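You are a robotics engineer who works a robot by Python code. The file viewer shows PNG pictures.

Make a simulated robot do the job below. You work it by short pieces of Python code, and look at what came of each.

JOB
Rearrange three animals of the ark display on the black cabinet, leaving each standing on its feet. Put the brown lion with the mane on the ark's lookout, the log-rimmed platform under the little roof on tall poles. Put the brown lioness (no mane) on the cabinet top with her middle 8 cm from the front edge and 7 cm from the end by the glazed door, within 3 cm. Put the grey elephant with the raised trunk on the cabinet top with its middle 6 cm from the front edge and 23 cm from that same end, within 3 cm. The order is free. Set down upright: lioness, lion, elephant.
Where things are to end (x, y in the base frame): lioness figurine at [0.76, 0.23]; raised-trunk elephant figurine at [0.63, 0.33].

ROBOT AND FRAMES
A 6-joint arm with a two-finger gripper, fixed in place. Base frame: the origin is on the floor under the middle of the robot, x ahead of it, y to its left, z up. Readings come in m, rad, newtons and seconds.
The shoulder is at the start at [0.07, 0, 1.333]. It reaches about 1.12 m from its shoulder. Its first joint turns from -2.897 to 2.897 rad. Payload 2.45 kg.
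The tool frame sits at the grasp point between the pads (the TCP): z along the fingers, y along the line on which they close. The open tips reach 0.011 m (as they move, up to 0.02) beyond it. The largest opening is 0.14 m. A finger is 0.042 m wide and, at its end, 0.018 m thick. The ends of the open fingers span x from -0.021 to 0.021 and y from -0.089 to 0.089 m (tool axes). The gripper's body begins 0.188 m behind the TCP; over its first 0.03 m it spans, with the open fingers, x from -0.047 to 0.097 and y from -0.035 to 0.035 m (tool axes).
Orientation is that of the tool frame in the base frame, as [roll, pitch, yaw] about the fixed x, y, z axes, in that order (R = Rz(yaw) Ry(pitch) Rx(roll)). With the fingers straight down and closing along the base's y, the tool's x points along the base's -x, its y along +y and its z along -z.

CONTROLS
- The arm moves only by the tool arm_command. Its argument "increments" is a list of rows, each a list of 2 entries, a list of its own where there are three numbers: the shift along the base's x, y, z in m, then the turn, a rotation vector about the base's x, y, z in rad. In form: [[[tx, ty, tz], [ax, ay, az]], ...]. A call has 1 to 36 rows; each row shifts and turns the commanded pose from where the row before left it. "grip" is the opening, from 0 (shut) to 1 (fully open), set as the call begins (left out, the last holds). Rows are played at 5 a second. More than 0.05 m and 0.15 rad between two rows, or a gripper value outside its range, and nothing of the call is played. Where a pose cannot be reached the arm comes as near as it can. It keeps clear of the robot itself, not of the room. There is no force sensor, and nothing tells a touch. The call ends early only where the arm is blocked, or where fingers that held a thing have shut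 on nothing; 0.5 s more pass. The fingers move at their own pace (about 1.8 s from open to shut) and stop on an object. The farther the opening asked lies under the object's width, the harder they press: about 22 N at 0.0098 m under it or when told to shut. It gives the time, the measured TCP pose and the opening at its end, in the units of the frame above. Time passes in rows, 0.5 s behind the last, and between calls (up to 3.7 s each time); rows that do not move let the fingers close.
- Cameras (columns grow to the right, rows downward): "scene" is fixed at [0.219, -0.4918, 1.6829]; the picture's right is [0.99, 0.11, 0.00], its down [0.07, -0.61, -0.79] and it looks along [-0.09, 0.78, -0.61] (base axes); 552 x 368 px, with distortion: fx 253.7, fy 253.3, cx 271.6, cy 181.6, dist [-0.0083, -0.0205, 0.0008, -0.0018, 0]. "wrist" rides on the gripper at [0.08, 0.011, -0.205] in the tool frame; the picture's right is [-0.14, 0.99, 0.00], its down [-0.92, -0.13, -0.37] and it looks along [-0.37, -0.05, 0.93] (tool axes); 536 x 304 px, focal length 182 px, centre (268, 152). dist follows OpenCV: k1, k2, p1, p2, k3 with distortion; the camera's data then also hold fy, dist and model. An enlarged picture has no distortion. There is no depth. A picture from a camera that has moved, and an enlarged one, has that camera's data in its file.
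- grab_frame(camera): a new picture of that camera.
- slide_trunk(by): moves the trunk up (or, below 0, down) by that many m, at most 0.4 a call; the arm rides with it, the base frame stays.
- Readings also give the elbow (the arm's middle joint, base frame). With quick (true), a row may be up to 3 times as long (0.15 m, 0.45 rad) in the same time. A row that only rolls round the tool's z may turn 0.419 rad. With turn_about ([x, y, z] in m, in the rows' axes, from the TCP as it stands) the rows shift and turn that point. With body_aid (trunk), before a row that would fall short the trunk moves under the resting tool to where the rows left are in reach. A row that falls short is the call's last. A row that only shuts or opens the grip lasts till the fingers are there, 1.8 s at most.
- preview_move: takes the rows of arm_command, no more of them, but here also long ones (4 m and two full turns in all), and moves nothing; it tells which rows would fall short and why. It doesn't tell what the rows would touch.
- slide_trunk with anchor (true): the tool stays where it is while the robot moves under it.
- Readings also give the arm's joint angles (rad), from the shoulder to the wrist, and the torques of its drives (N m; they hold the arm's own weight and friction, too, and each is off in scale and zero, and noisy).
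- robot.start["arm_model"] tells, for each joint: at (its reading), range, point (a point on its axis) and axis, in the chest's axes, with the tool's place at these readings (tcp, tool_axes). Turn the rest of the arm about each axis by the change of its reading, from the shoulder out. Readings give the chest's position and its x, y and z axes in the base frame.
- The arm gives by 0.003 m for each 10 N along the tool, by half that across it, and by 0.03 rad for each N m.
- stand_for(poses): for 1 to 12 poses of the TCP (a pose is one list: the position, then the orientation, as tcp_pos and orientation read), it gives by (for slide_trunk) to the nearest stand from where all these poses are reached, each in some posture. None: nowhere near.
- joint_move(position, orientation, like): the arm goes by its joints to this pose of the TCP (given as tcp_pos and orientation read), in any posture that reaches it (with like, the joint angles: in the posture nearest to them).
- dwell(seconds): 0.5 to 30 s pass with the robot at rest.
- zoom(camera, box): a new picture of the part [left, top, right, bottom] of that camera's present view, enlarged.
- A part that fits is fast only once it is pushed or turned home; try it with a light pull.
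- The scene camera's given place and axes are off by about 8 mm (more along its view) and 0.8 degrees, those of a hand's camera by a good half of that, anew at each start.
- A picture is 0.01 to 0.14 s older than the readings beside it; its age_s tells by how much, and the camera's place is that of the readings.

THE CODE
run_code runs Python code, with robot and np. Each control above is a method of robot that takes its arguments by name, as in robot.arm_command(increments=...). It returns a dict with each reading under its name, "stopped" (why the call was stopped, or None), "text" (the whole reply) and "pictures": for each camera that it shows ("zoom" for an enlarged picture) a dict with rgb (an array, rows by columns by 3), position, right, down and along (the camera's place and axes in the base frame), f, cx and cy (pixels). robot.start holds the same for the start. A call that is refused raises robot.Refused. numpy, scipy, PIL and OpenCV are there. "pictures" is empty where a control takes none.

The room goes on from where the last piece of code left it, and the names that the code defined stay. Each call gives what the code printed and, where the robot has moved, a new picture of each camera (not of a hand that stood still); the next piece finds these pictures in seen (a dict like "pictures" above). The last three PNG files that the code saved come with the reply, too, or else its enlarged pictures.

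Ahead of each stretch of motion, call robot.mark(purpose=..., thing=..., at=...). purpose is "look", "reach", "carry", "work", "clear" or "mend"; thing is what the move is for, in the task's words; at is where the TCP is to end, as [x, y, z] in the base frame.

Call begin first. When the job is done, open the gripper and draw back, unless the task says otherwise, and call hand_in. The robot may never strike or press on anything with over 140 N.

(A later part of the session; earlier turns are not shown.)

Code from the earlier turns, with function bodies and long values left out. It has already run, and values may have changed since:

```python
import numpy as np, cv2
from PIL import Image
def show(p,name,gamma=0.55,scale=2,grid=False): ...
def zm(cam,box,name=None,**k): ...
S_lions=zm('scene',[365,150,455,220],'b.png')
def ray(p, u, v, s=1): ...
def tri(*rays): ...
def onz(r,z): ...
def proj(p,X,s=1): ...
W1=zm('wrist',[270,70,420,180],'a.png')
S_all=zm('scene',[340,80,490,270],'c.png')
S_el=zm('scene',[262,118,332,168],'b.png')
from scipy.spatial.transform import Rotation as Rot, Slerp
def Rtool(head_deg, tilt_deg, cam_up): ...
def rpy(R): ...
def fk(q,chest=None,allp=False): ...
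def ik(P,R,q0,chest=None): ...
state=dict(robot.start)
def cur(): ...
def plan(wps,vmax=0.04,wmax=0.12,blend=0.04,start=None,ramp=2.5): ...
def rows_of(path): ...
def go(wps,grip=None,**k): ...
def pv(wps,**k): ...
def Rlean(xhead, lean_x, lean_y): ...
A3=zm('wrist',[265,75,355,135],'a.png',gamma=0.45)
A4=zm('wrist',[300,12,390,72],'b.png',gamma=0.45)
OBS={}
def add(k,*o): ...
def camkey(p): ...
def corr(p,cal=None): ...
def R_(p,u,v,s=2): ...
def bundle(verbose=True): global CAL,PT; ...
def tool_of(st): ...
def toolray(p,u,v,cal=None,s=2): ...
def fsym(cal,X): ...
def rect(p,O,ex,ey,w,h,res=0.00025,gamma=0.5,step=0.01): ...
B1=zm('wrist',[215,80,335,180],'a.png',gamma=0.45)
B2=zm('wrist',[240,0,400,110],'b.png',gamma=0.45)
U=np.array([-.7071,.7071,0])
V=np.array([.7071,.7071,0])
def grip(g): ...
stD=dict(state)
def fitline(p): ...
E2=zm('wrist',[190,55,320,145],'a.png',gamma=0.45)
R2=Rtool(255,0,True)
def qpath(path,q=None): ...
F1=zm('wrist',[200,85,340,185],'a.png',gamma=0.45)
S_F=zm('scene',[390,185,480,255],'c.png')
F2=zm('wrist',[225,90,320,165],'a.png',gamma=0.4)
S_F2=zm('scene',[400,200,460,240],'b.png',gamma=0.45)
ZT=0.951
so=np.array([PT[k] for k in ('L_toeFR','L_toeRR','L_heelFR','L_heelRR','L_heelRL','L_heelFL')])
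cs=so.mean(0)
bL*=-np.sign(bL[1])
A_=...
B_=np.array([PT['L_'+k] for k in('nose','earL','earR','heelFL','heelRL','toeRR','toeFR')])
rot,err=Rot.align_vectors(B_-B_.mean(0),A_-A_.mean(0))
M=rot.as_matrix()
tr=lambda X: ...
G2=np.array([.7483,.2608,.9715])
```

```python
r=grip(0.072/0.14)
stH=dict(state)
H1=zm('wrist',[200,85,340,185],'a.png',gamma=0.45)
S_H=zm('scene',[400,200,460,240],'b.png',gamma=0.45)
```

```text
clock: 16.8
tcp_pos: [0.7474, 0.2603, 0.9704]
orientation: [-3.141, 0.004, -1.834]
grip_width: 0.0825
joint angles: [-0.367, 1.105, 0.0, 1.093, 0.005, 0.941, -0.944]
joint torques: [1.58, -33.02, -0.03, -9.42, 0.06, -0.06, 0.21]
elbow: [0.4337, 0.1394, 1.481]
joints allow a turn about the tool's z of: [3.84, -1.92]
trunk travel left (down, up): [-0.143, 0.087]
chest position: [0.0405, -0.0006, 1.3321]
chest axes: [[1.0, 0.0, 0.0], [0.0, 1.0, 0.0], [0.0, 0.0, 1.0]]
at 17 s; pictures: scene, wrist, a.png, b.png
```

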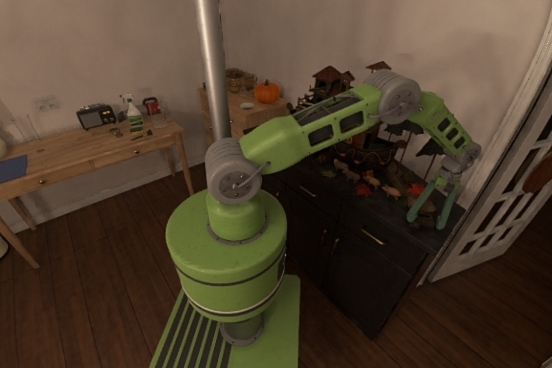

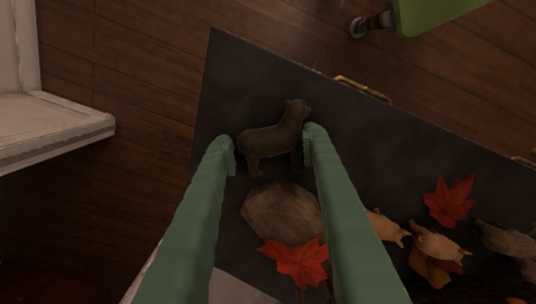

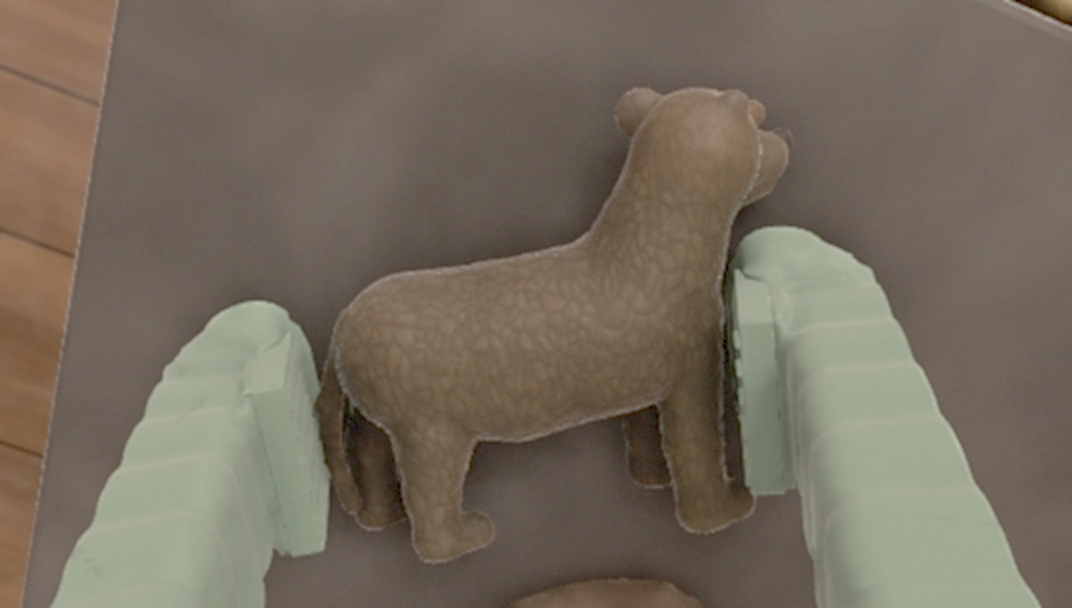

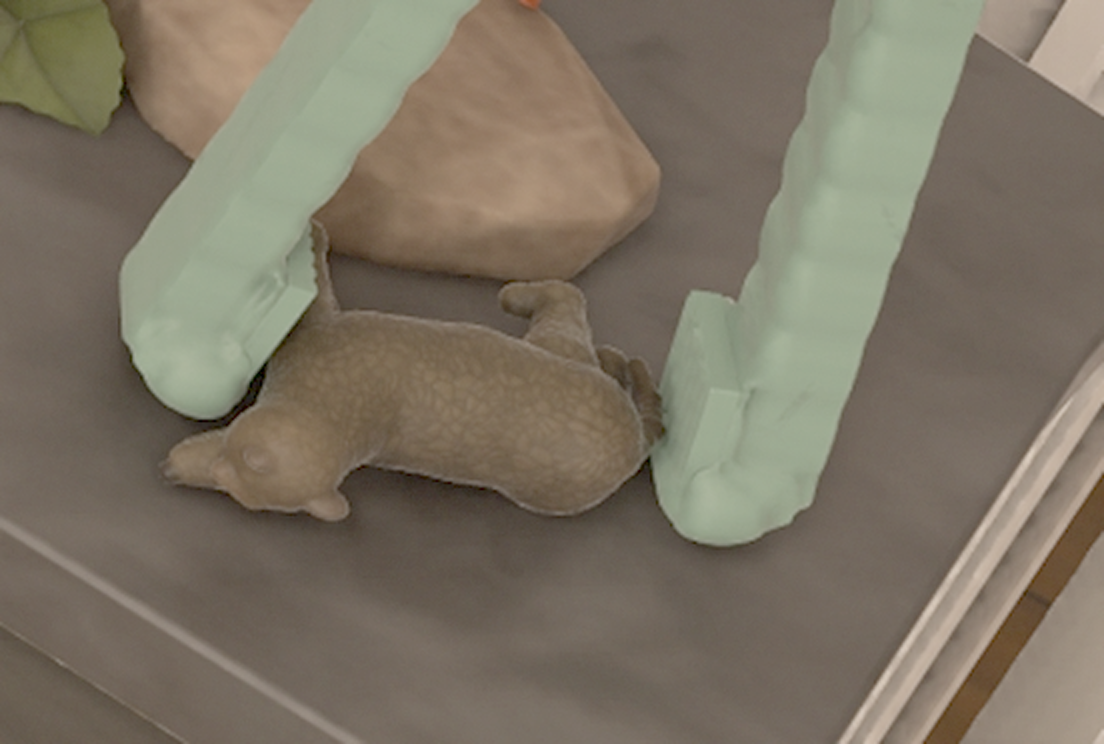

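```python
robot.mark(purpose='mend',thing='brown lioness',at=[.754,.232,.983])
P,R=cur()
r=go([(P+[0.001,-0.004,.02],R)],vmax=0.01)
I1=zm('wrist',[200,85,340,185],'a.png',gamma=0.45)
S_I=zm('scene',[400,195,460,235],'b.png',gamma=0.45)
```

```text
5 rows clock: 18.2
tcp_pos: [0.7484, 0.2568, 0.9904]
orientation: [-3.14, 0.008, -1.833]
grip_width: 0.0825
joint angles: [-0.36, 1.077, 0.0, 1.094, 0.005, 0.965, -0.951]
joint torques: [0.84, -34.4, 0.35, -10.02, 0.13, -0.09, 0.28]
elbow: [0.4309, 0.1376, 1.4958]
joints allow a turn about the tool's z of: [3.84, -1.92]
trunk travel left (down, up): [-0.143, 0.087]
chest position: [0.0404, -0.0007, 1.3321]
chest axes: [[1.0, 0.0, 0.0], [0.0, 1.0, 0.0001], [0.0, -0.0001, 1.0]]
at 18 s; pictures: scene, wrist, a.png, b.png
```

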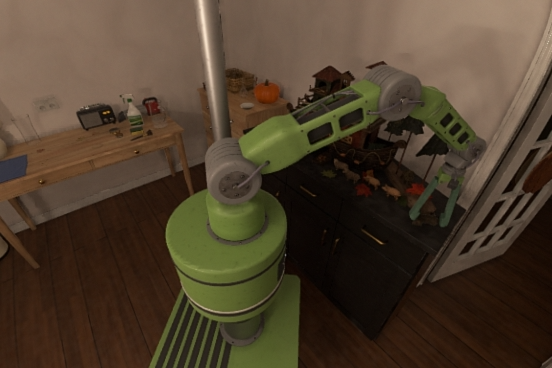

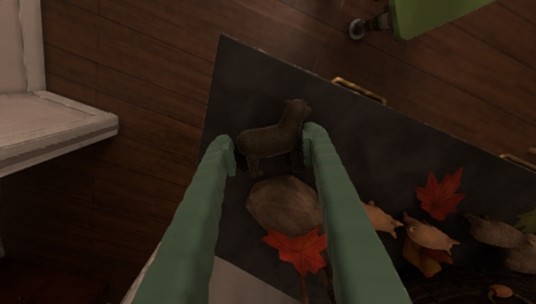

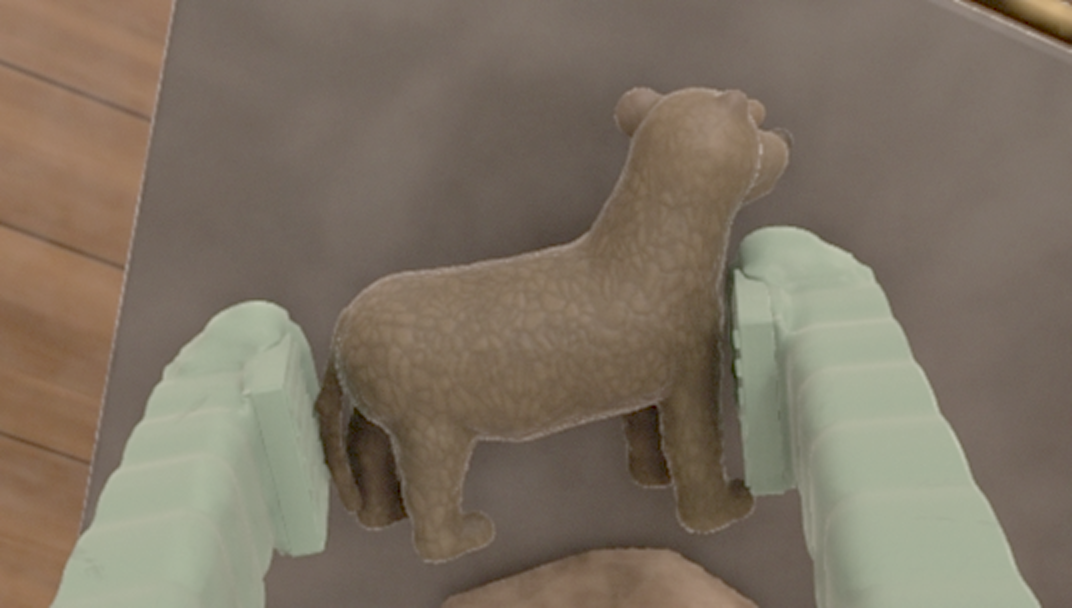

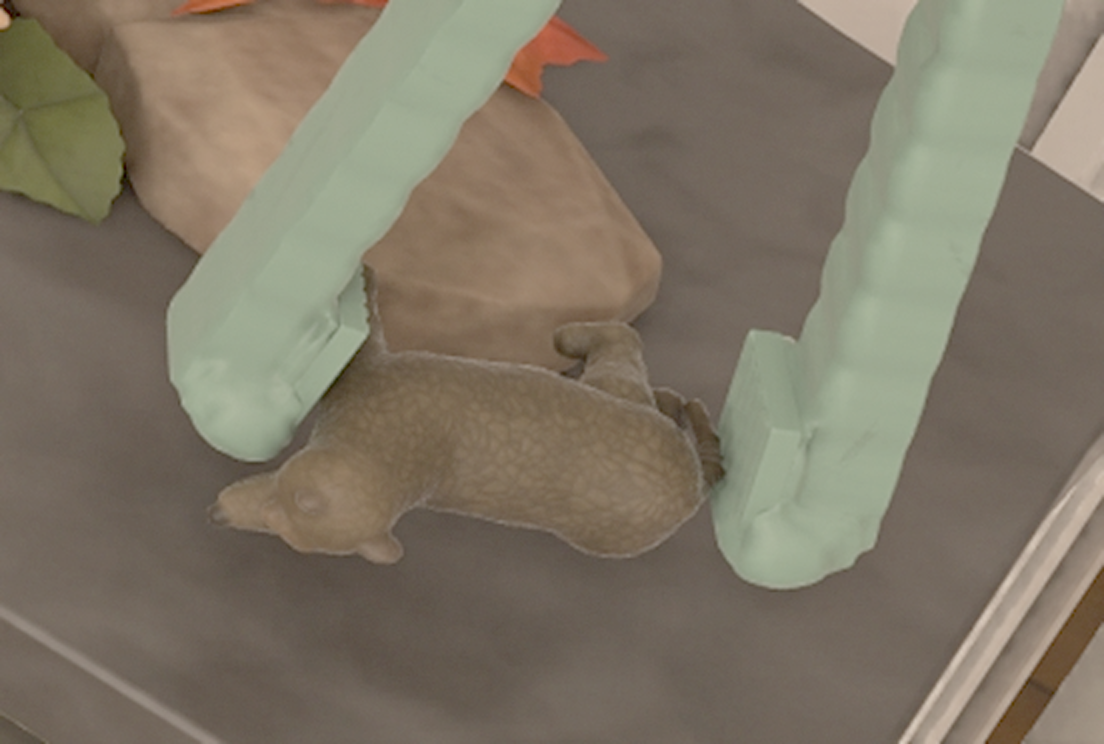

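```python
obsH=dict(toeRR=((477,528),(516,298)),heelRR=((428,547),(570,296)),heelRL=((368,515),(611,358)),earL=((637,110),(331,504)),earR=((732,102),(255,457)),nose=((781,141),(171,470)))
H_=np.array([tri(R_(H1,*a),R_(S_H,*b))[0] for a,b in obsH.values()]);L_=np.array([PT['L_'+k] for k in obsH])
rot,err=Rot.align_vectors(H_-H_.mean(0),L_-L_.mean(0));print(err,rot.as_rotvec(degrees=True),H_.mean(0)-L_.mean(0))
P,R=tool_of(stH)
up=bL+M[:,2];up/=np.linalg.norm(up);up_t=R.T@rot.apply(up);print('up in tool',up_t,R.T@rot.apply(bL))
LT={k[2:]:R.T@(rot.apply(PT[k]-L_.mean(0))+H_.mean(0)-P) for k in PT if k.startswith('L_')}
for k,v in LT.items(): print(k,v,v@up_t)
def level(Rn,up_t):
    w=Rn@up_t;ax=np.cross(w,[0,0,1]);return Rot.from_rotvec(ax/np.linalg.norm(ax)*np.arccos(w[2]/np.linalg.norm(w))).as_matrix()@Rn
up_t[1]=(R.T@rot.apply(bL))[1];up_t/=np.linalg.norm(up_t)
Rf=level(Rtool(82,80,True),up_t);print(Rf)
print({k:Rf@v for k,v in LT.items()})
wps=[([.752,.245,1.005],Rtool(205,3,True)),([.752,.238,1.01],Rtool(140,17,True)),([.75,.234,1.01],Rtool(100,48,True)),([.748,.233,0.997],Rf)]
pa=plan(wps,wmax=0.135);print(len(pa));print(qpath(pa)[::3])
print([round(min((p+r@v)[2] for v in LT.values())-ZT,3) for p,r in pa])
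_=pv(wps,wmax=0.135)
```

```text
0.0007186879436667181 [-0.2511 -0.822   0.5249] [-0.0009 -0.0005  0.0005]
up in tool [ 0.9845  0.0063 -0.1752] [ 0.9748 -0.0006 -0.2231]
toeFR [-0.0274  0.0397 -0.0047] -0.02591167256686665
toeRR [-0.0273 -0.0128 -0.0055] -0.02601167651789753
earL [0.0484 0.0277 0.0004] 0.04778762137778825
earR [ 0.048   0.0438 -0.0061] 0.0485603140021403
nose [0.0375 0.0552 0.0127] 0.0350306029298509
heelFR [-0.0286  0.03   -0.009 ] -0.026431320828455895
heelRR [-0.028  -0.0223 -0.0092] -0.02608145901046584
heelRL [-0.0258 -0.0354  0.004 ] -0.026326621368149068
heelFL [-0.0248  0.0219  0.0042] -0.025002377773938152
[[ 0.0249  0.9903  0.1369]
 [ 0.1734 -0.1392  0.975 ]
 [ 0.9845 -0.0006 -0.1752]]
{'toeFR': array([ 0.038 , -0.0149, -0.0262]), 'toeRR': array([-0.0141, -0.0083, -0.0259]), 'earL': array([0.0287, 0.005 , 0.0476]), 'earR': array([ 0.0437, -0.0037,  0.0483]), 'nose': array([0.0573, 0.0112, 0.0347]), 'heelFR': array([ 0.0278, -0.0179, -0.0266]), 'heelRR': array([-0.024 , -0.0107, -0.0259]), 'heelRL': array([-0.0352,  0.0043, -0.0261]), 'heelFL': array([ 0.0217, -0.0032, -0.0252])}
30
[[-0.3606  1.0729  1.1021  0.0069  0.9608 -0.9519  0.    ]
 [-0.3593  1.0792  1.0773 -0.0022  0.9936 -0.7156  0.    ]
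 [-0.3536  1.0939  1.0273 -0.0077  1.0563 -0.3179  0.    ]
 [-0.3351  1.1342  0.9318  0.0238  1.1591  0.046   0.    ]
 [-0.2969  1.1997  0.7996  0.105   1.2871  0.3734  0.    ]
 [-0.2537  1.234   0.7387  0.1968  1.349   0.7009  0.    ]
 [-0.1709  1.2377  0.7772  0.3895  1.3428  0.8962  0.    ]
 [-0.0621  1.2211  0.9318  0.682   1.2787  0.9333  0.    ]
 [ 0.0369  1.2275  1.1285  1.0319  1.2353  0.8175  0.    ]
 [ 0.1123  1.3432  1.2322  1.4059  1.3556  0.5688  0.    ]]
[np.float64(0.026), np.float64(0.027), np.float64(0.029), np.float64(0.031), np.float64(0.034), np.float64(0.036), np.float64(0.039), np.float64(0.041), np.float64(0.044), np.float64(0.046), np.float64(0.047), np.float64(0.047), np.float64(0.047), np.float64(0.047), np.float64(0.047), np.float64(0.047), np.float64(0.047), np.float64(0.046), np.float64(0.044), np.float64(0.041), np.float64(0.04), np.float64(0.038), np.float64(0.037), np.float64(0.035), np.float64(0.032), np.float64(0.028), np.float64(0.025), np.float64(0.022), np.float64(0.02), np.float64(0.019)]
every row is in reach
at 18 s; pictures: scene, wrist
```

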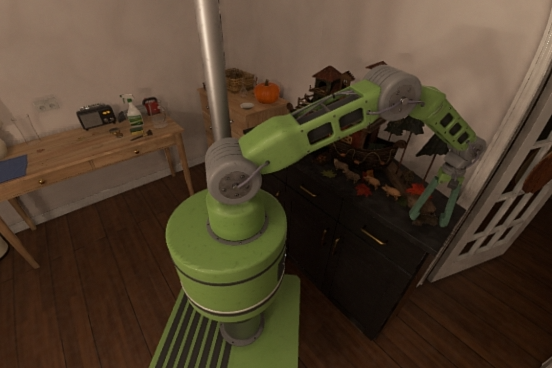

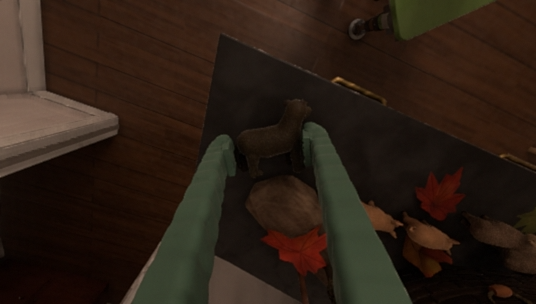

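```python
robot.mark(purpose='mend',thing='brown lioness',at=[.749,.233,.981])
wps=[([.752,.245,1.003],Rtool(205,3,True)),([.753,.238,1.006],Rtool(140,17,True)),([.752,.235,1.006],Rtool(100,48,True)),([.749,.233,0.992],Rf)]
r=go(wps,wmax=0.135)
stJ=dict(state)
J1=zm('wrist',[200,85,340,185],'a.png',gamma=0.45)
S_J=zm('scene',[405,198,465,238],'b.png',gamma=0.45)
```

```text
29 rows clock: 24.3
tcp_pos: [0.7496, 0.2312, 0.992]
orientation: [3.128, -1.401, 1.447]
grip_width: 0.0825
joint angles: [0.126, 1.408, 0.0, 1.218, 1.499, 1.417, 0.518]
joint torques: [1.25, -34.16, 0.05, -7.24, 0.91, 1.41, 0.25]
elbow: [0.4859, -0.0527, 1.3615]
joints allow a turn about the tool's z of: [2.443, -3.491]
trunk travel left (down, up): [-0.143, 0.087]
chest position: [0.0406, -0.0006, 1.3321]
chest axes: [[1.0, 0.0, -0.0001], [0.0, 1.0, 0.0], [0.0001, 0.0, 1.0]]
at 24 s; pictures: scene, wrist, a.png, b.png
```

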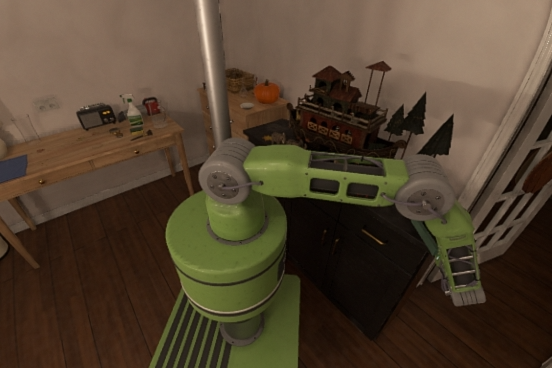

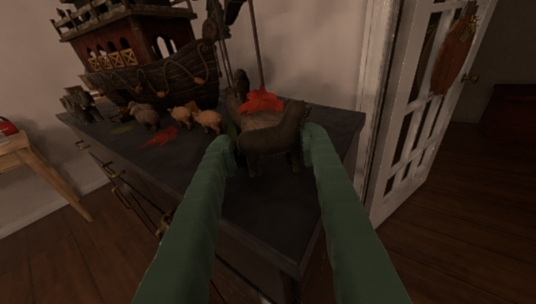

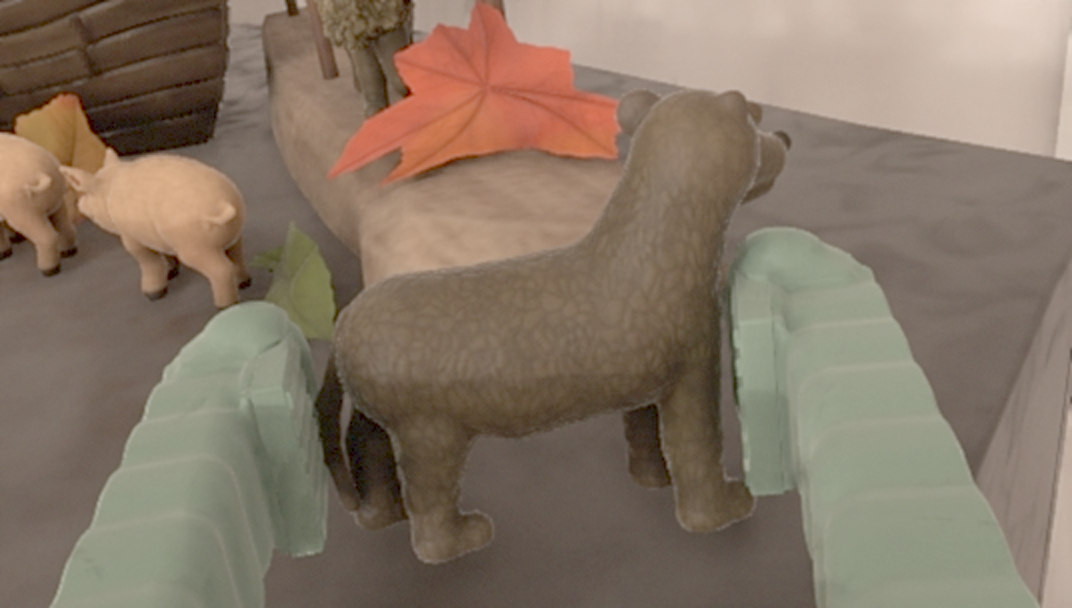

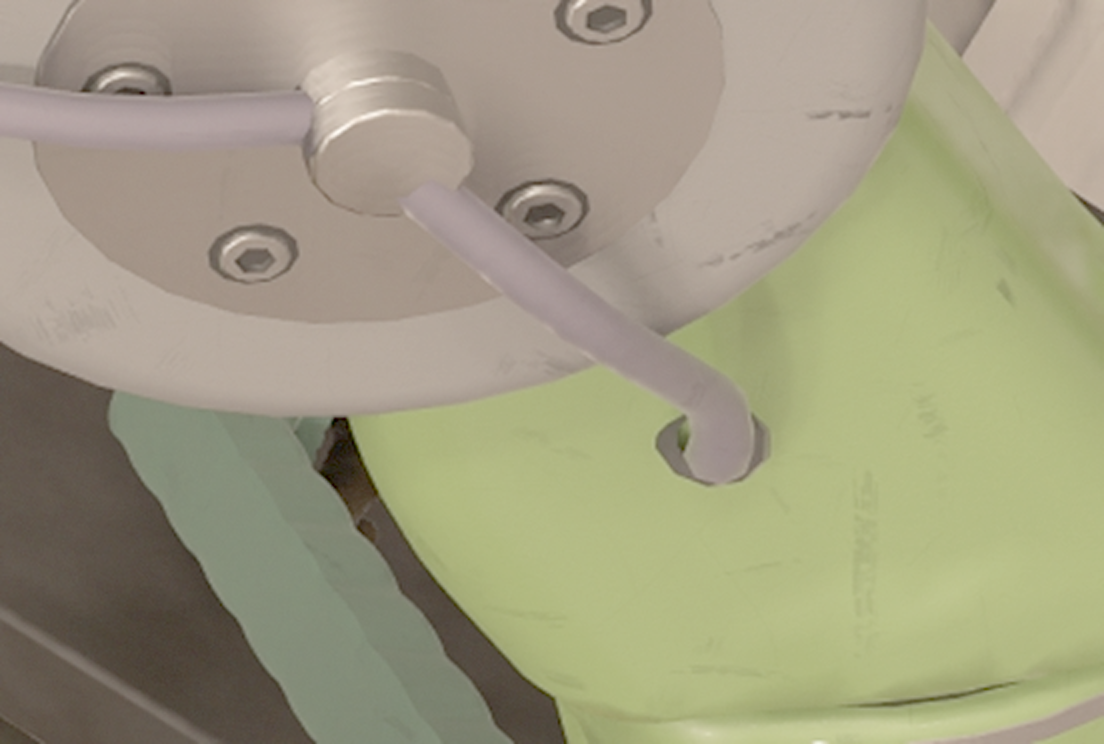

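```python
J2=zm('wrist',[190,0,300,125],'a.png',gamma=0.45)
J3=zm('wrist',[40,0,240,130],'b.png',gamma=0.45)
J4=zm('wrist',[200,95,400,290],'c.png',gamma=0.45)
```

```text
at 24 s; pictures: a.png, b.png, c.png
```

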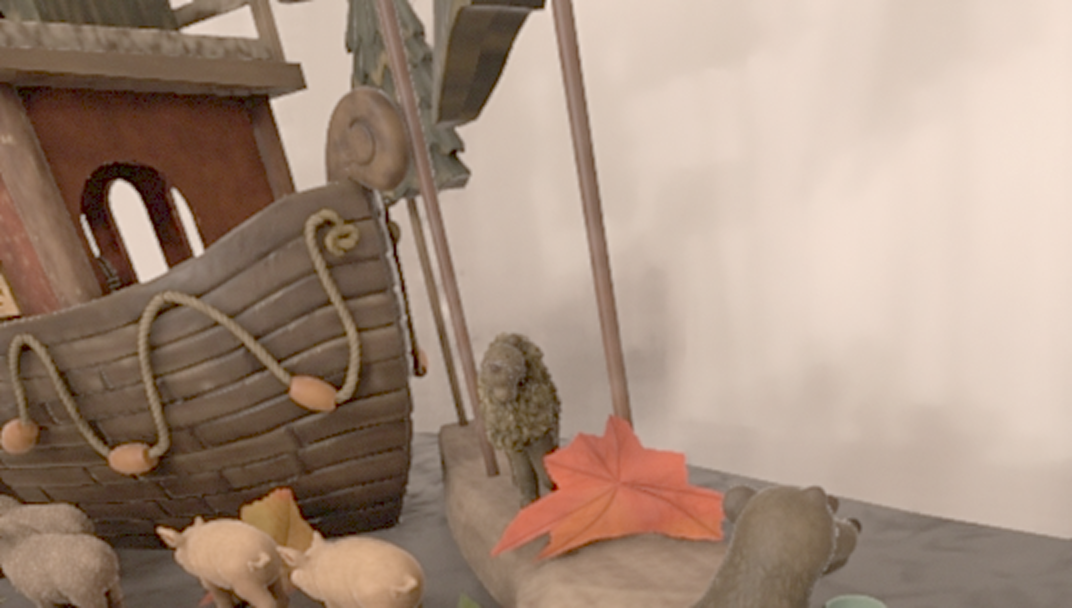

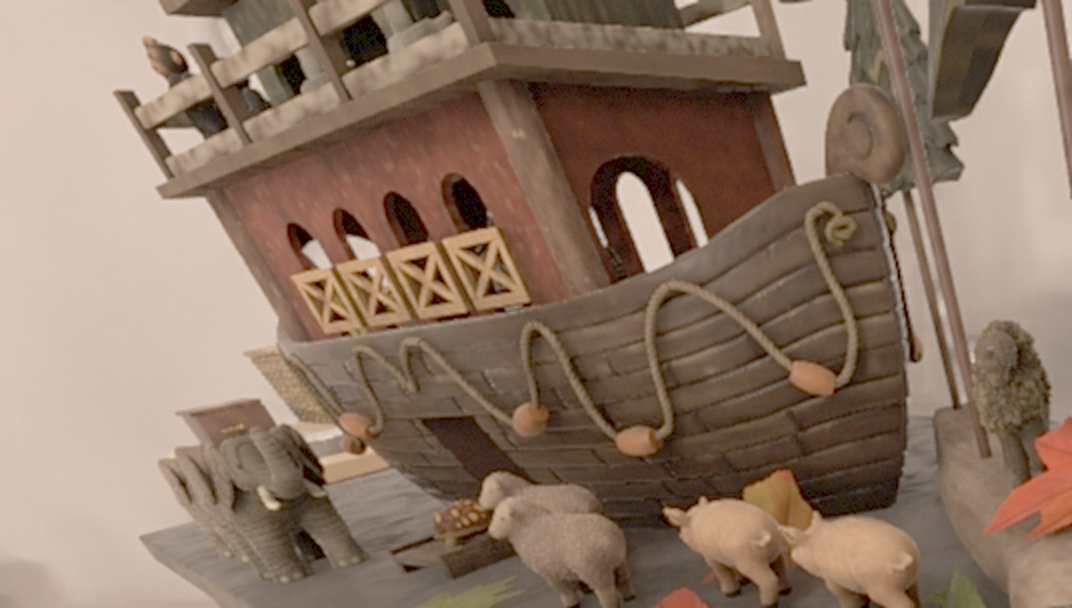

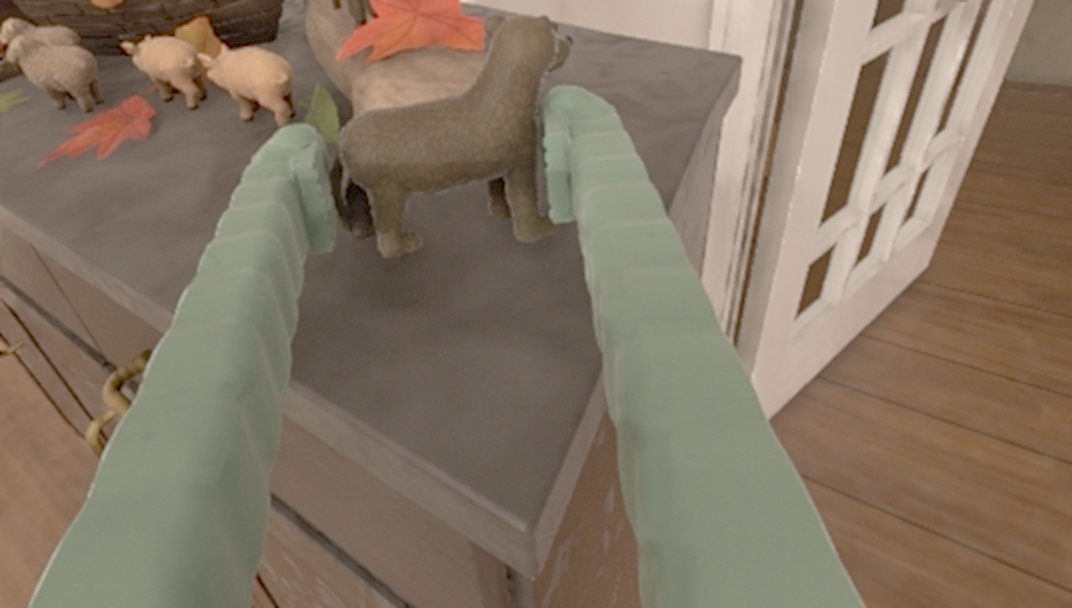

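```python
add('corner',(J4,531,532));add('backcorner',(J4,740,59));add('rleaf_c',(J4,36,168));add('rleaf_a',(J4,99,160))
add('leaf_a',(J1,327,178));add('leaf_b',(J1,380,184));add('tree2base',(J1,331,75));add('bead1',(J2,313,393));add('bead2',(J2,132,458));add('bead3',(J2,20,436))
add('pig1nose',(J2,160,531));add('lion_nose',(J2,496,369));add('pig2ear',(J1,108,149))
add('leaf_top',(J1,570,51),(A3,690,298),(B1,640,260),(S_F,467,56))
OBS['corner']=[o for o in OBS['corner'] if o[0] is not W1 and o[0] is not S_all]+[(S_F,573,711)]
add('bead4',(S_el,706,331),(J3,357,425))
bundle()
H_=np.array([tri(R_(H1,*a),R_(S_H,*b))[0] for a,b in obsH.values()])
def cam_T(p):
    q=corr(p);return q['position'],np.column_stack([q['right'],q['down'],q['along']])
oH,BH=cam_T(H1);oJ,BJ=cam_T(J1)
for k,X in zip(obsH,H_): print(k,BJ@np.linalg.inv(BH)@(X-oH)+oJ)
X=BJ@np.linalg.inv(BH)@(H_[1]-oH)+oJ
Image.fromarray(rect(J1,[X[0],X[1],0.96],cur()[1][:,1],[0,0,1],.1,.05,res=.0002)).save('a.png')
```

```text
scene [ 0.0016 -0.0009 -0.0064  0.0071  0.0042 -0.0033] wrist [ 0.002   0.0024  0.0092 -0.0046 -0.0058  0.0027] cost 38.57577837911806
corner [0.7505 0.1228 0.9471] [0.2 0.2 0.2]
pig1nose [0.5478 0.5081 0.9882] [5.5 1.8 4.1]
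pig2nose [0.6225 0.4478 0.9731] [0.4 0.7 0.3]
pig2ear [0.6354 0.4501 0.9921] [0.8 0.3 0.2 0.4]
tree2base [0.712  0.5589 0.9777] [0.8 0.5 0.2 0.5]
tree2top [0.7148 0.5657 1.3726] [0.2 0.2]
tree1top [0.7023 0.715  1.2674] [0.4 0.4]
bead1 [0.6305 0.5577 1.035 ] [0.2 0.2 0.1]
bead2 [0.5201 0.5843 1.0147] [0.7 0.6 0.3]
bead3 [0.4538 0.6162 1.0312] [1.4 1.5 1. ]
beak [0.4594 0.6536 1.2316] [0.2 0.2]
pole_r [0.58   0.713  1.2479] [0. 0.]
platcorner [0.5998 0.706  1.2471] [0.4 0.4]
post [0.6357 0.715  1.2403] [0.2 0.2]
post_f [0.5301 0.5749 1.2414] [0.5 0.5]
deckcorner [0.5387 0.5569 1.1875] [1.3 1.3]
t3top [0.7745 0.4322 1.3422] [0.1 0.1]
ls_nose [0.7228 0.3923 1.0413] [0.2 0.2 0.4 0.2]
leaf_a [0.7094 0.4211 0.9772] [0.8 0.  0.2 0.8 0.4 0.4]
leaf_b [0.728 0.402 0.978] [0.6 0.3 0.1 1.2 0.4 0.9]
pig2tail [0.681  0.3853 0.9841] [0.4 0.9 0.6]
pig1tail [0.6099 0.4533 0.9847] [0.3 0.  0.3]
rleaf_a [0.5494 0.3977 0.949 ] [0.4 0.6 1.9 2.1 1. ]
rleaf_b [0.5748 0.4157 0.9501] [0.2 0.2 0.4]
rleaf_c [0.507  0.4059 0.9489] [0.6 0.3 1.3 0.7]
backcorner [0.9637 0.3666 0.9472] [0.8 0.3 0.6]
ls_fl [0.7467 0.3835 0.9775] [0.2 0.2]
lion_rr [0.7271 0.5255 0.9793] [0.1 0.1]
lion_nose [0.7283 0.4423 1.0467] [1.5 1.5 0.7 0.6]
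ls_earL [0.7494 0.38   1.0548] [1.  0.5 0.1 0.7]
t3left [0.7266 0.4789 1.1309] [0.6 0.8 1.3]
leaf_c [0.8149 0.3799 0.9914] [0.1 0.4 0.5 0.5]
t3base [0.7732 0.4305 1.0236] [0.5 0.5]
ls_earR [0.7438 0.3972 1.0536] [0.4 0.3 0.8 0.2]
L_toeFR [0.7179 0.2982 0.9707] [0.1 0.1 0. ]
L_toeRR [0.7686 0.2839 0.9707] [0.3 0.2 0.1]
L_earL [0.7088 0.2216 0.9652] [0.5 0.2 0.5]
L_earR [0.6935 0.2264 0.972 ] [0.4 0.2 0.5]
L_nose [0.6851 0.2397 0.9533] [0.2 0.3 0.1]
L_heelFR [0.7277 0.2967 0.9748] [0.5 0.1 0.6]
L_heelRR [0.778  0.2819 0.9743] [0.2 0.4 0.3]
L_heelRL [0.7899 0.2763 0.9608] [0.3 0.4 0.5]
L_heelFL [0.7343 0.291  0.9609] [0.2 0.2]
leaf_top [0.7959 0.4058 1.0082] [0.7 0.7 0.2 0.5]
bead4 [0.2783 0.7454 1.0319] [0.2 0.2]
toeRR [0.7365 0.2285 0.963 ]
heelRR [0.7263 0.2264 0.9625]
heelRL [0.7152 0.2409 0.9627]
earL [0.7787 0.2411 1.0373]
earR [0.794  0.2321 1.038 ]
nose [0.8073 0.2471 1.0243]
at 24 s; pictures: a.png
```

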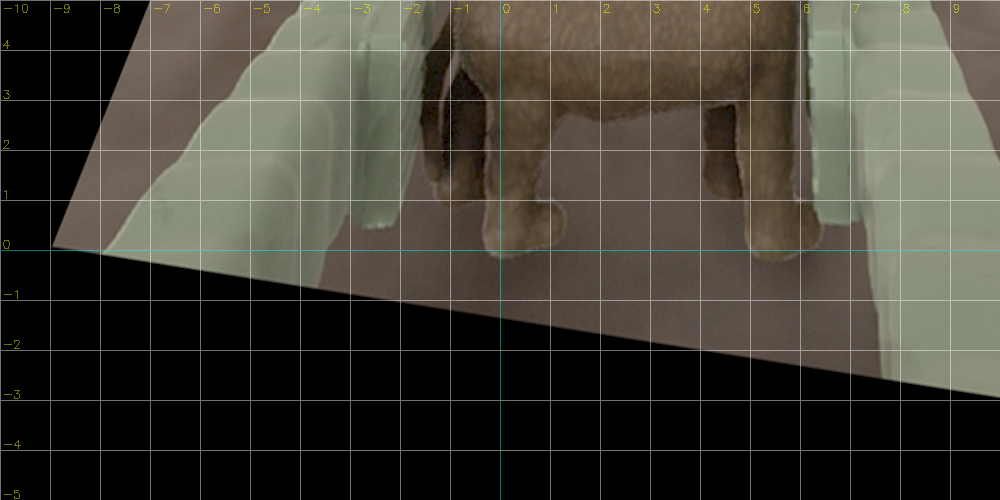

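```python
OBS['pig1nose']=OBS['pig1nose'][:2]
P,R=cur()
robot.mark(purpose='mend',thing='brown lioness',at=(P-[0,0,.012]).tolist())
r=go([(P-[0,0,.012],R)],vmax=0.005)
stK=dict(state)
K1=zm('wrist',[200,85,340,185],'a.png',gamma=0.45)
```

```text
5 rows clock: 25.5
tcp_pos: [0.7485, 0.2318, 0.982]
orientation: [3.108, -1.401, 1.466]
grip_width: 0.0825
joint angles: [0.126, 1.435, 0.0, 1.196, 1.497, 1.417, 0.513]
joint torques: [1.17, -32.4, 0.19, -5.77, 0.59, 0.72, 0.35]
elbow: [0.484, -0.0514, 1.3478]
joints allow a turn about the tool's z of: [2.443, -3.491]
trunk travel left (down, up): [-0.143, 0.087]
chest position: [0.0403, -0.0007, 1.3321]
chest axes: [[1.0, 0.0, 0.0001], [0.0, 1.0, 0.0], [-0.0001, 0.0, 1.0]]
at 26 s; pictures: scene, wrist, a.png
```

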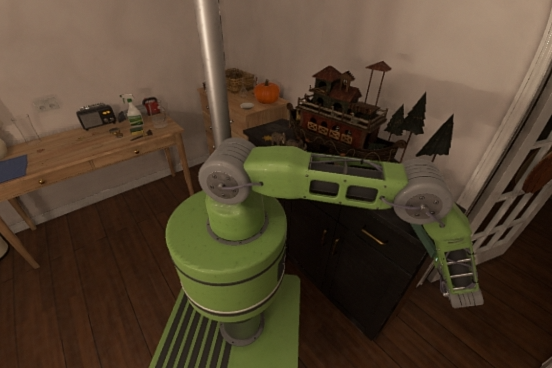

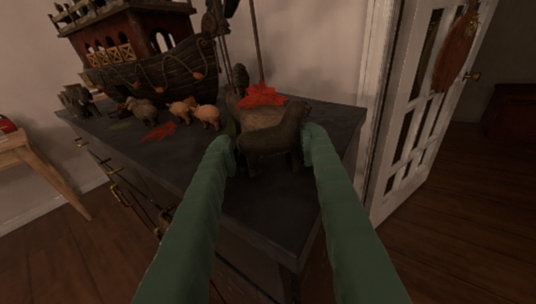

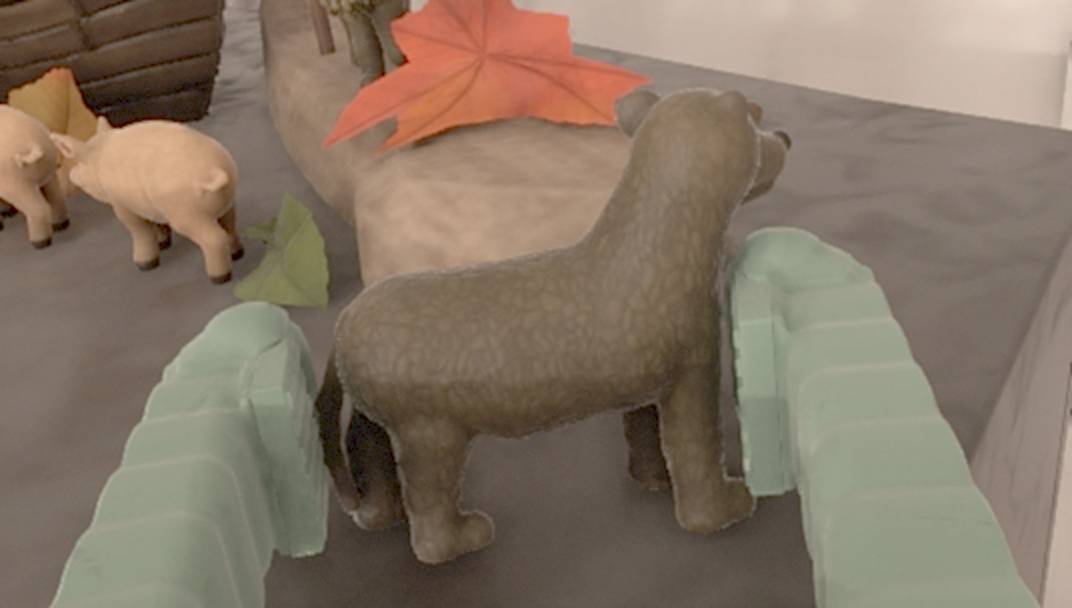

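```python
P,R=cur()
robot.mark(purpose='clear',thing='brown lioness',at=(P-0.05*R[:,2]).tolist())
r=grip(0.104/0.14)
stL=dict(state)
L1=zm('wrist',[200,85,340,185],'a.png',gamma=0.45)
L2=zm('wrist',[205,50,285,110],'b.png',gamma=0.45)
bundle(False)
ims=[rect(B2,[.73,.49,1.015],[1,0,0],[0,1,0],.06,.07),rect(A4,[.73,.49,1.015],[1,0,0],[0,1,0],.06,.07),rect(S_lions,[.735,.49,1.02],[0,-1,0],[0,0,1],.07,.07)]
Image.fromarray(np.hstack(ims)).save('c.png')
```

```text
clock: 26.5
tcp_pos: [0.7493, 0.2331, 0.979]
orientation: [-3.129, -1.4, 1.42]
grip_width: 0.1045
joint angles: [0.124, 1.435, 0.0, 1.194, 1.497, 1.415, 0.522]
joint torques: [1.49, -33.08, 0.03, -6.71, 0.76, 1.25, 0.33]
elbow: [0.4817, -0.0517, 1.3469]
joints allow a turn about the tool's z of: [2.443, -3.491]
trunk travel left (down, up): [-0.143, 0.087]
chest position: [0.0405, -0.0006, 1.3321]
chest axes: [[1.0, 0.0, 0.0], [0.0, 1.0, 0.0], [0.0, 0.0, 1.0]]
scene [ 0.0014 -0.0011 -0.0066  0.0069  0.0042 -0.0032] wrist [ 0.002   0.0023  0.0092 -0.0047 -0.0058  0.0029] cost 30.1851430265789
at 27 s; pictures: scene, wrist, a.png, b.png, c.png
```

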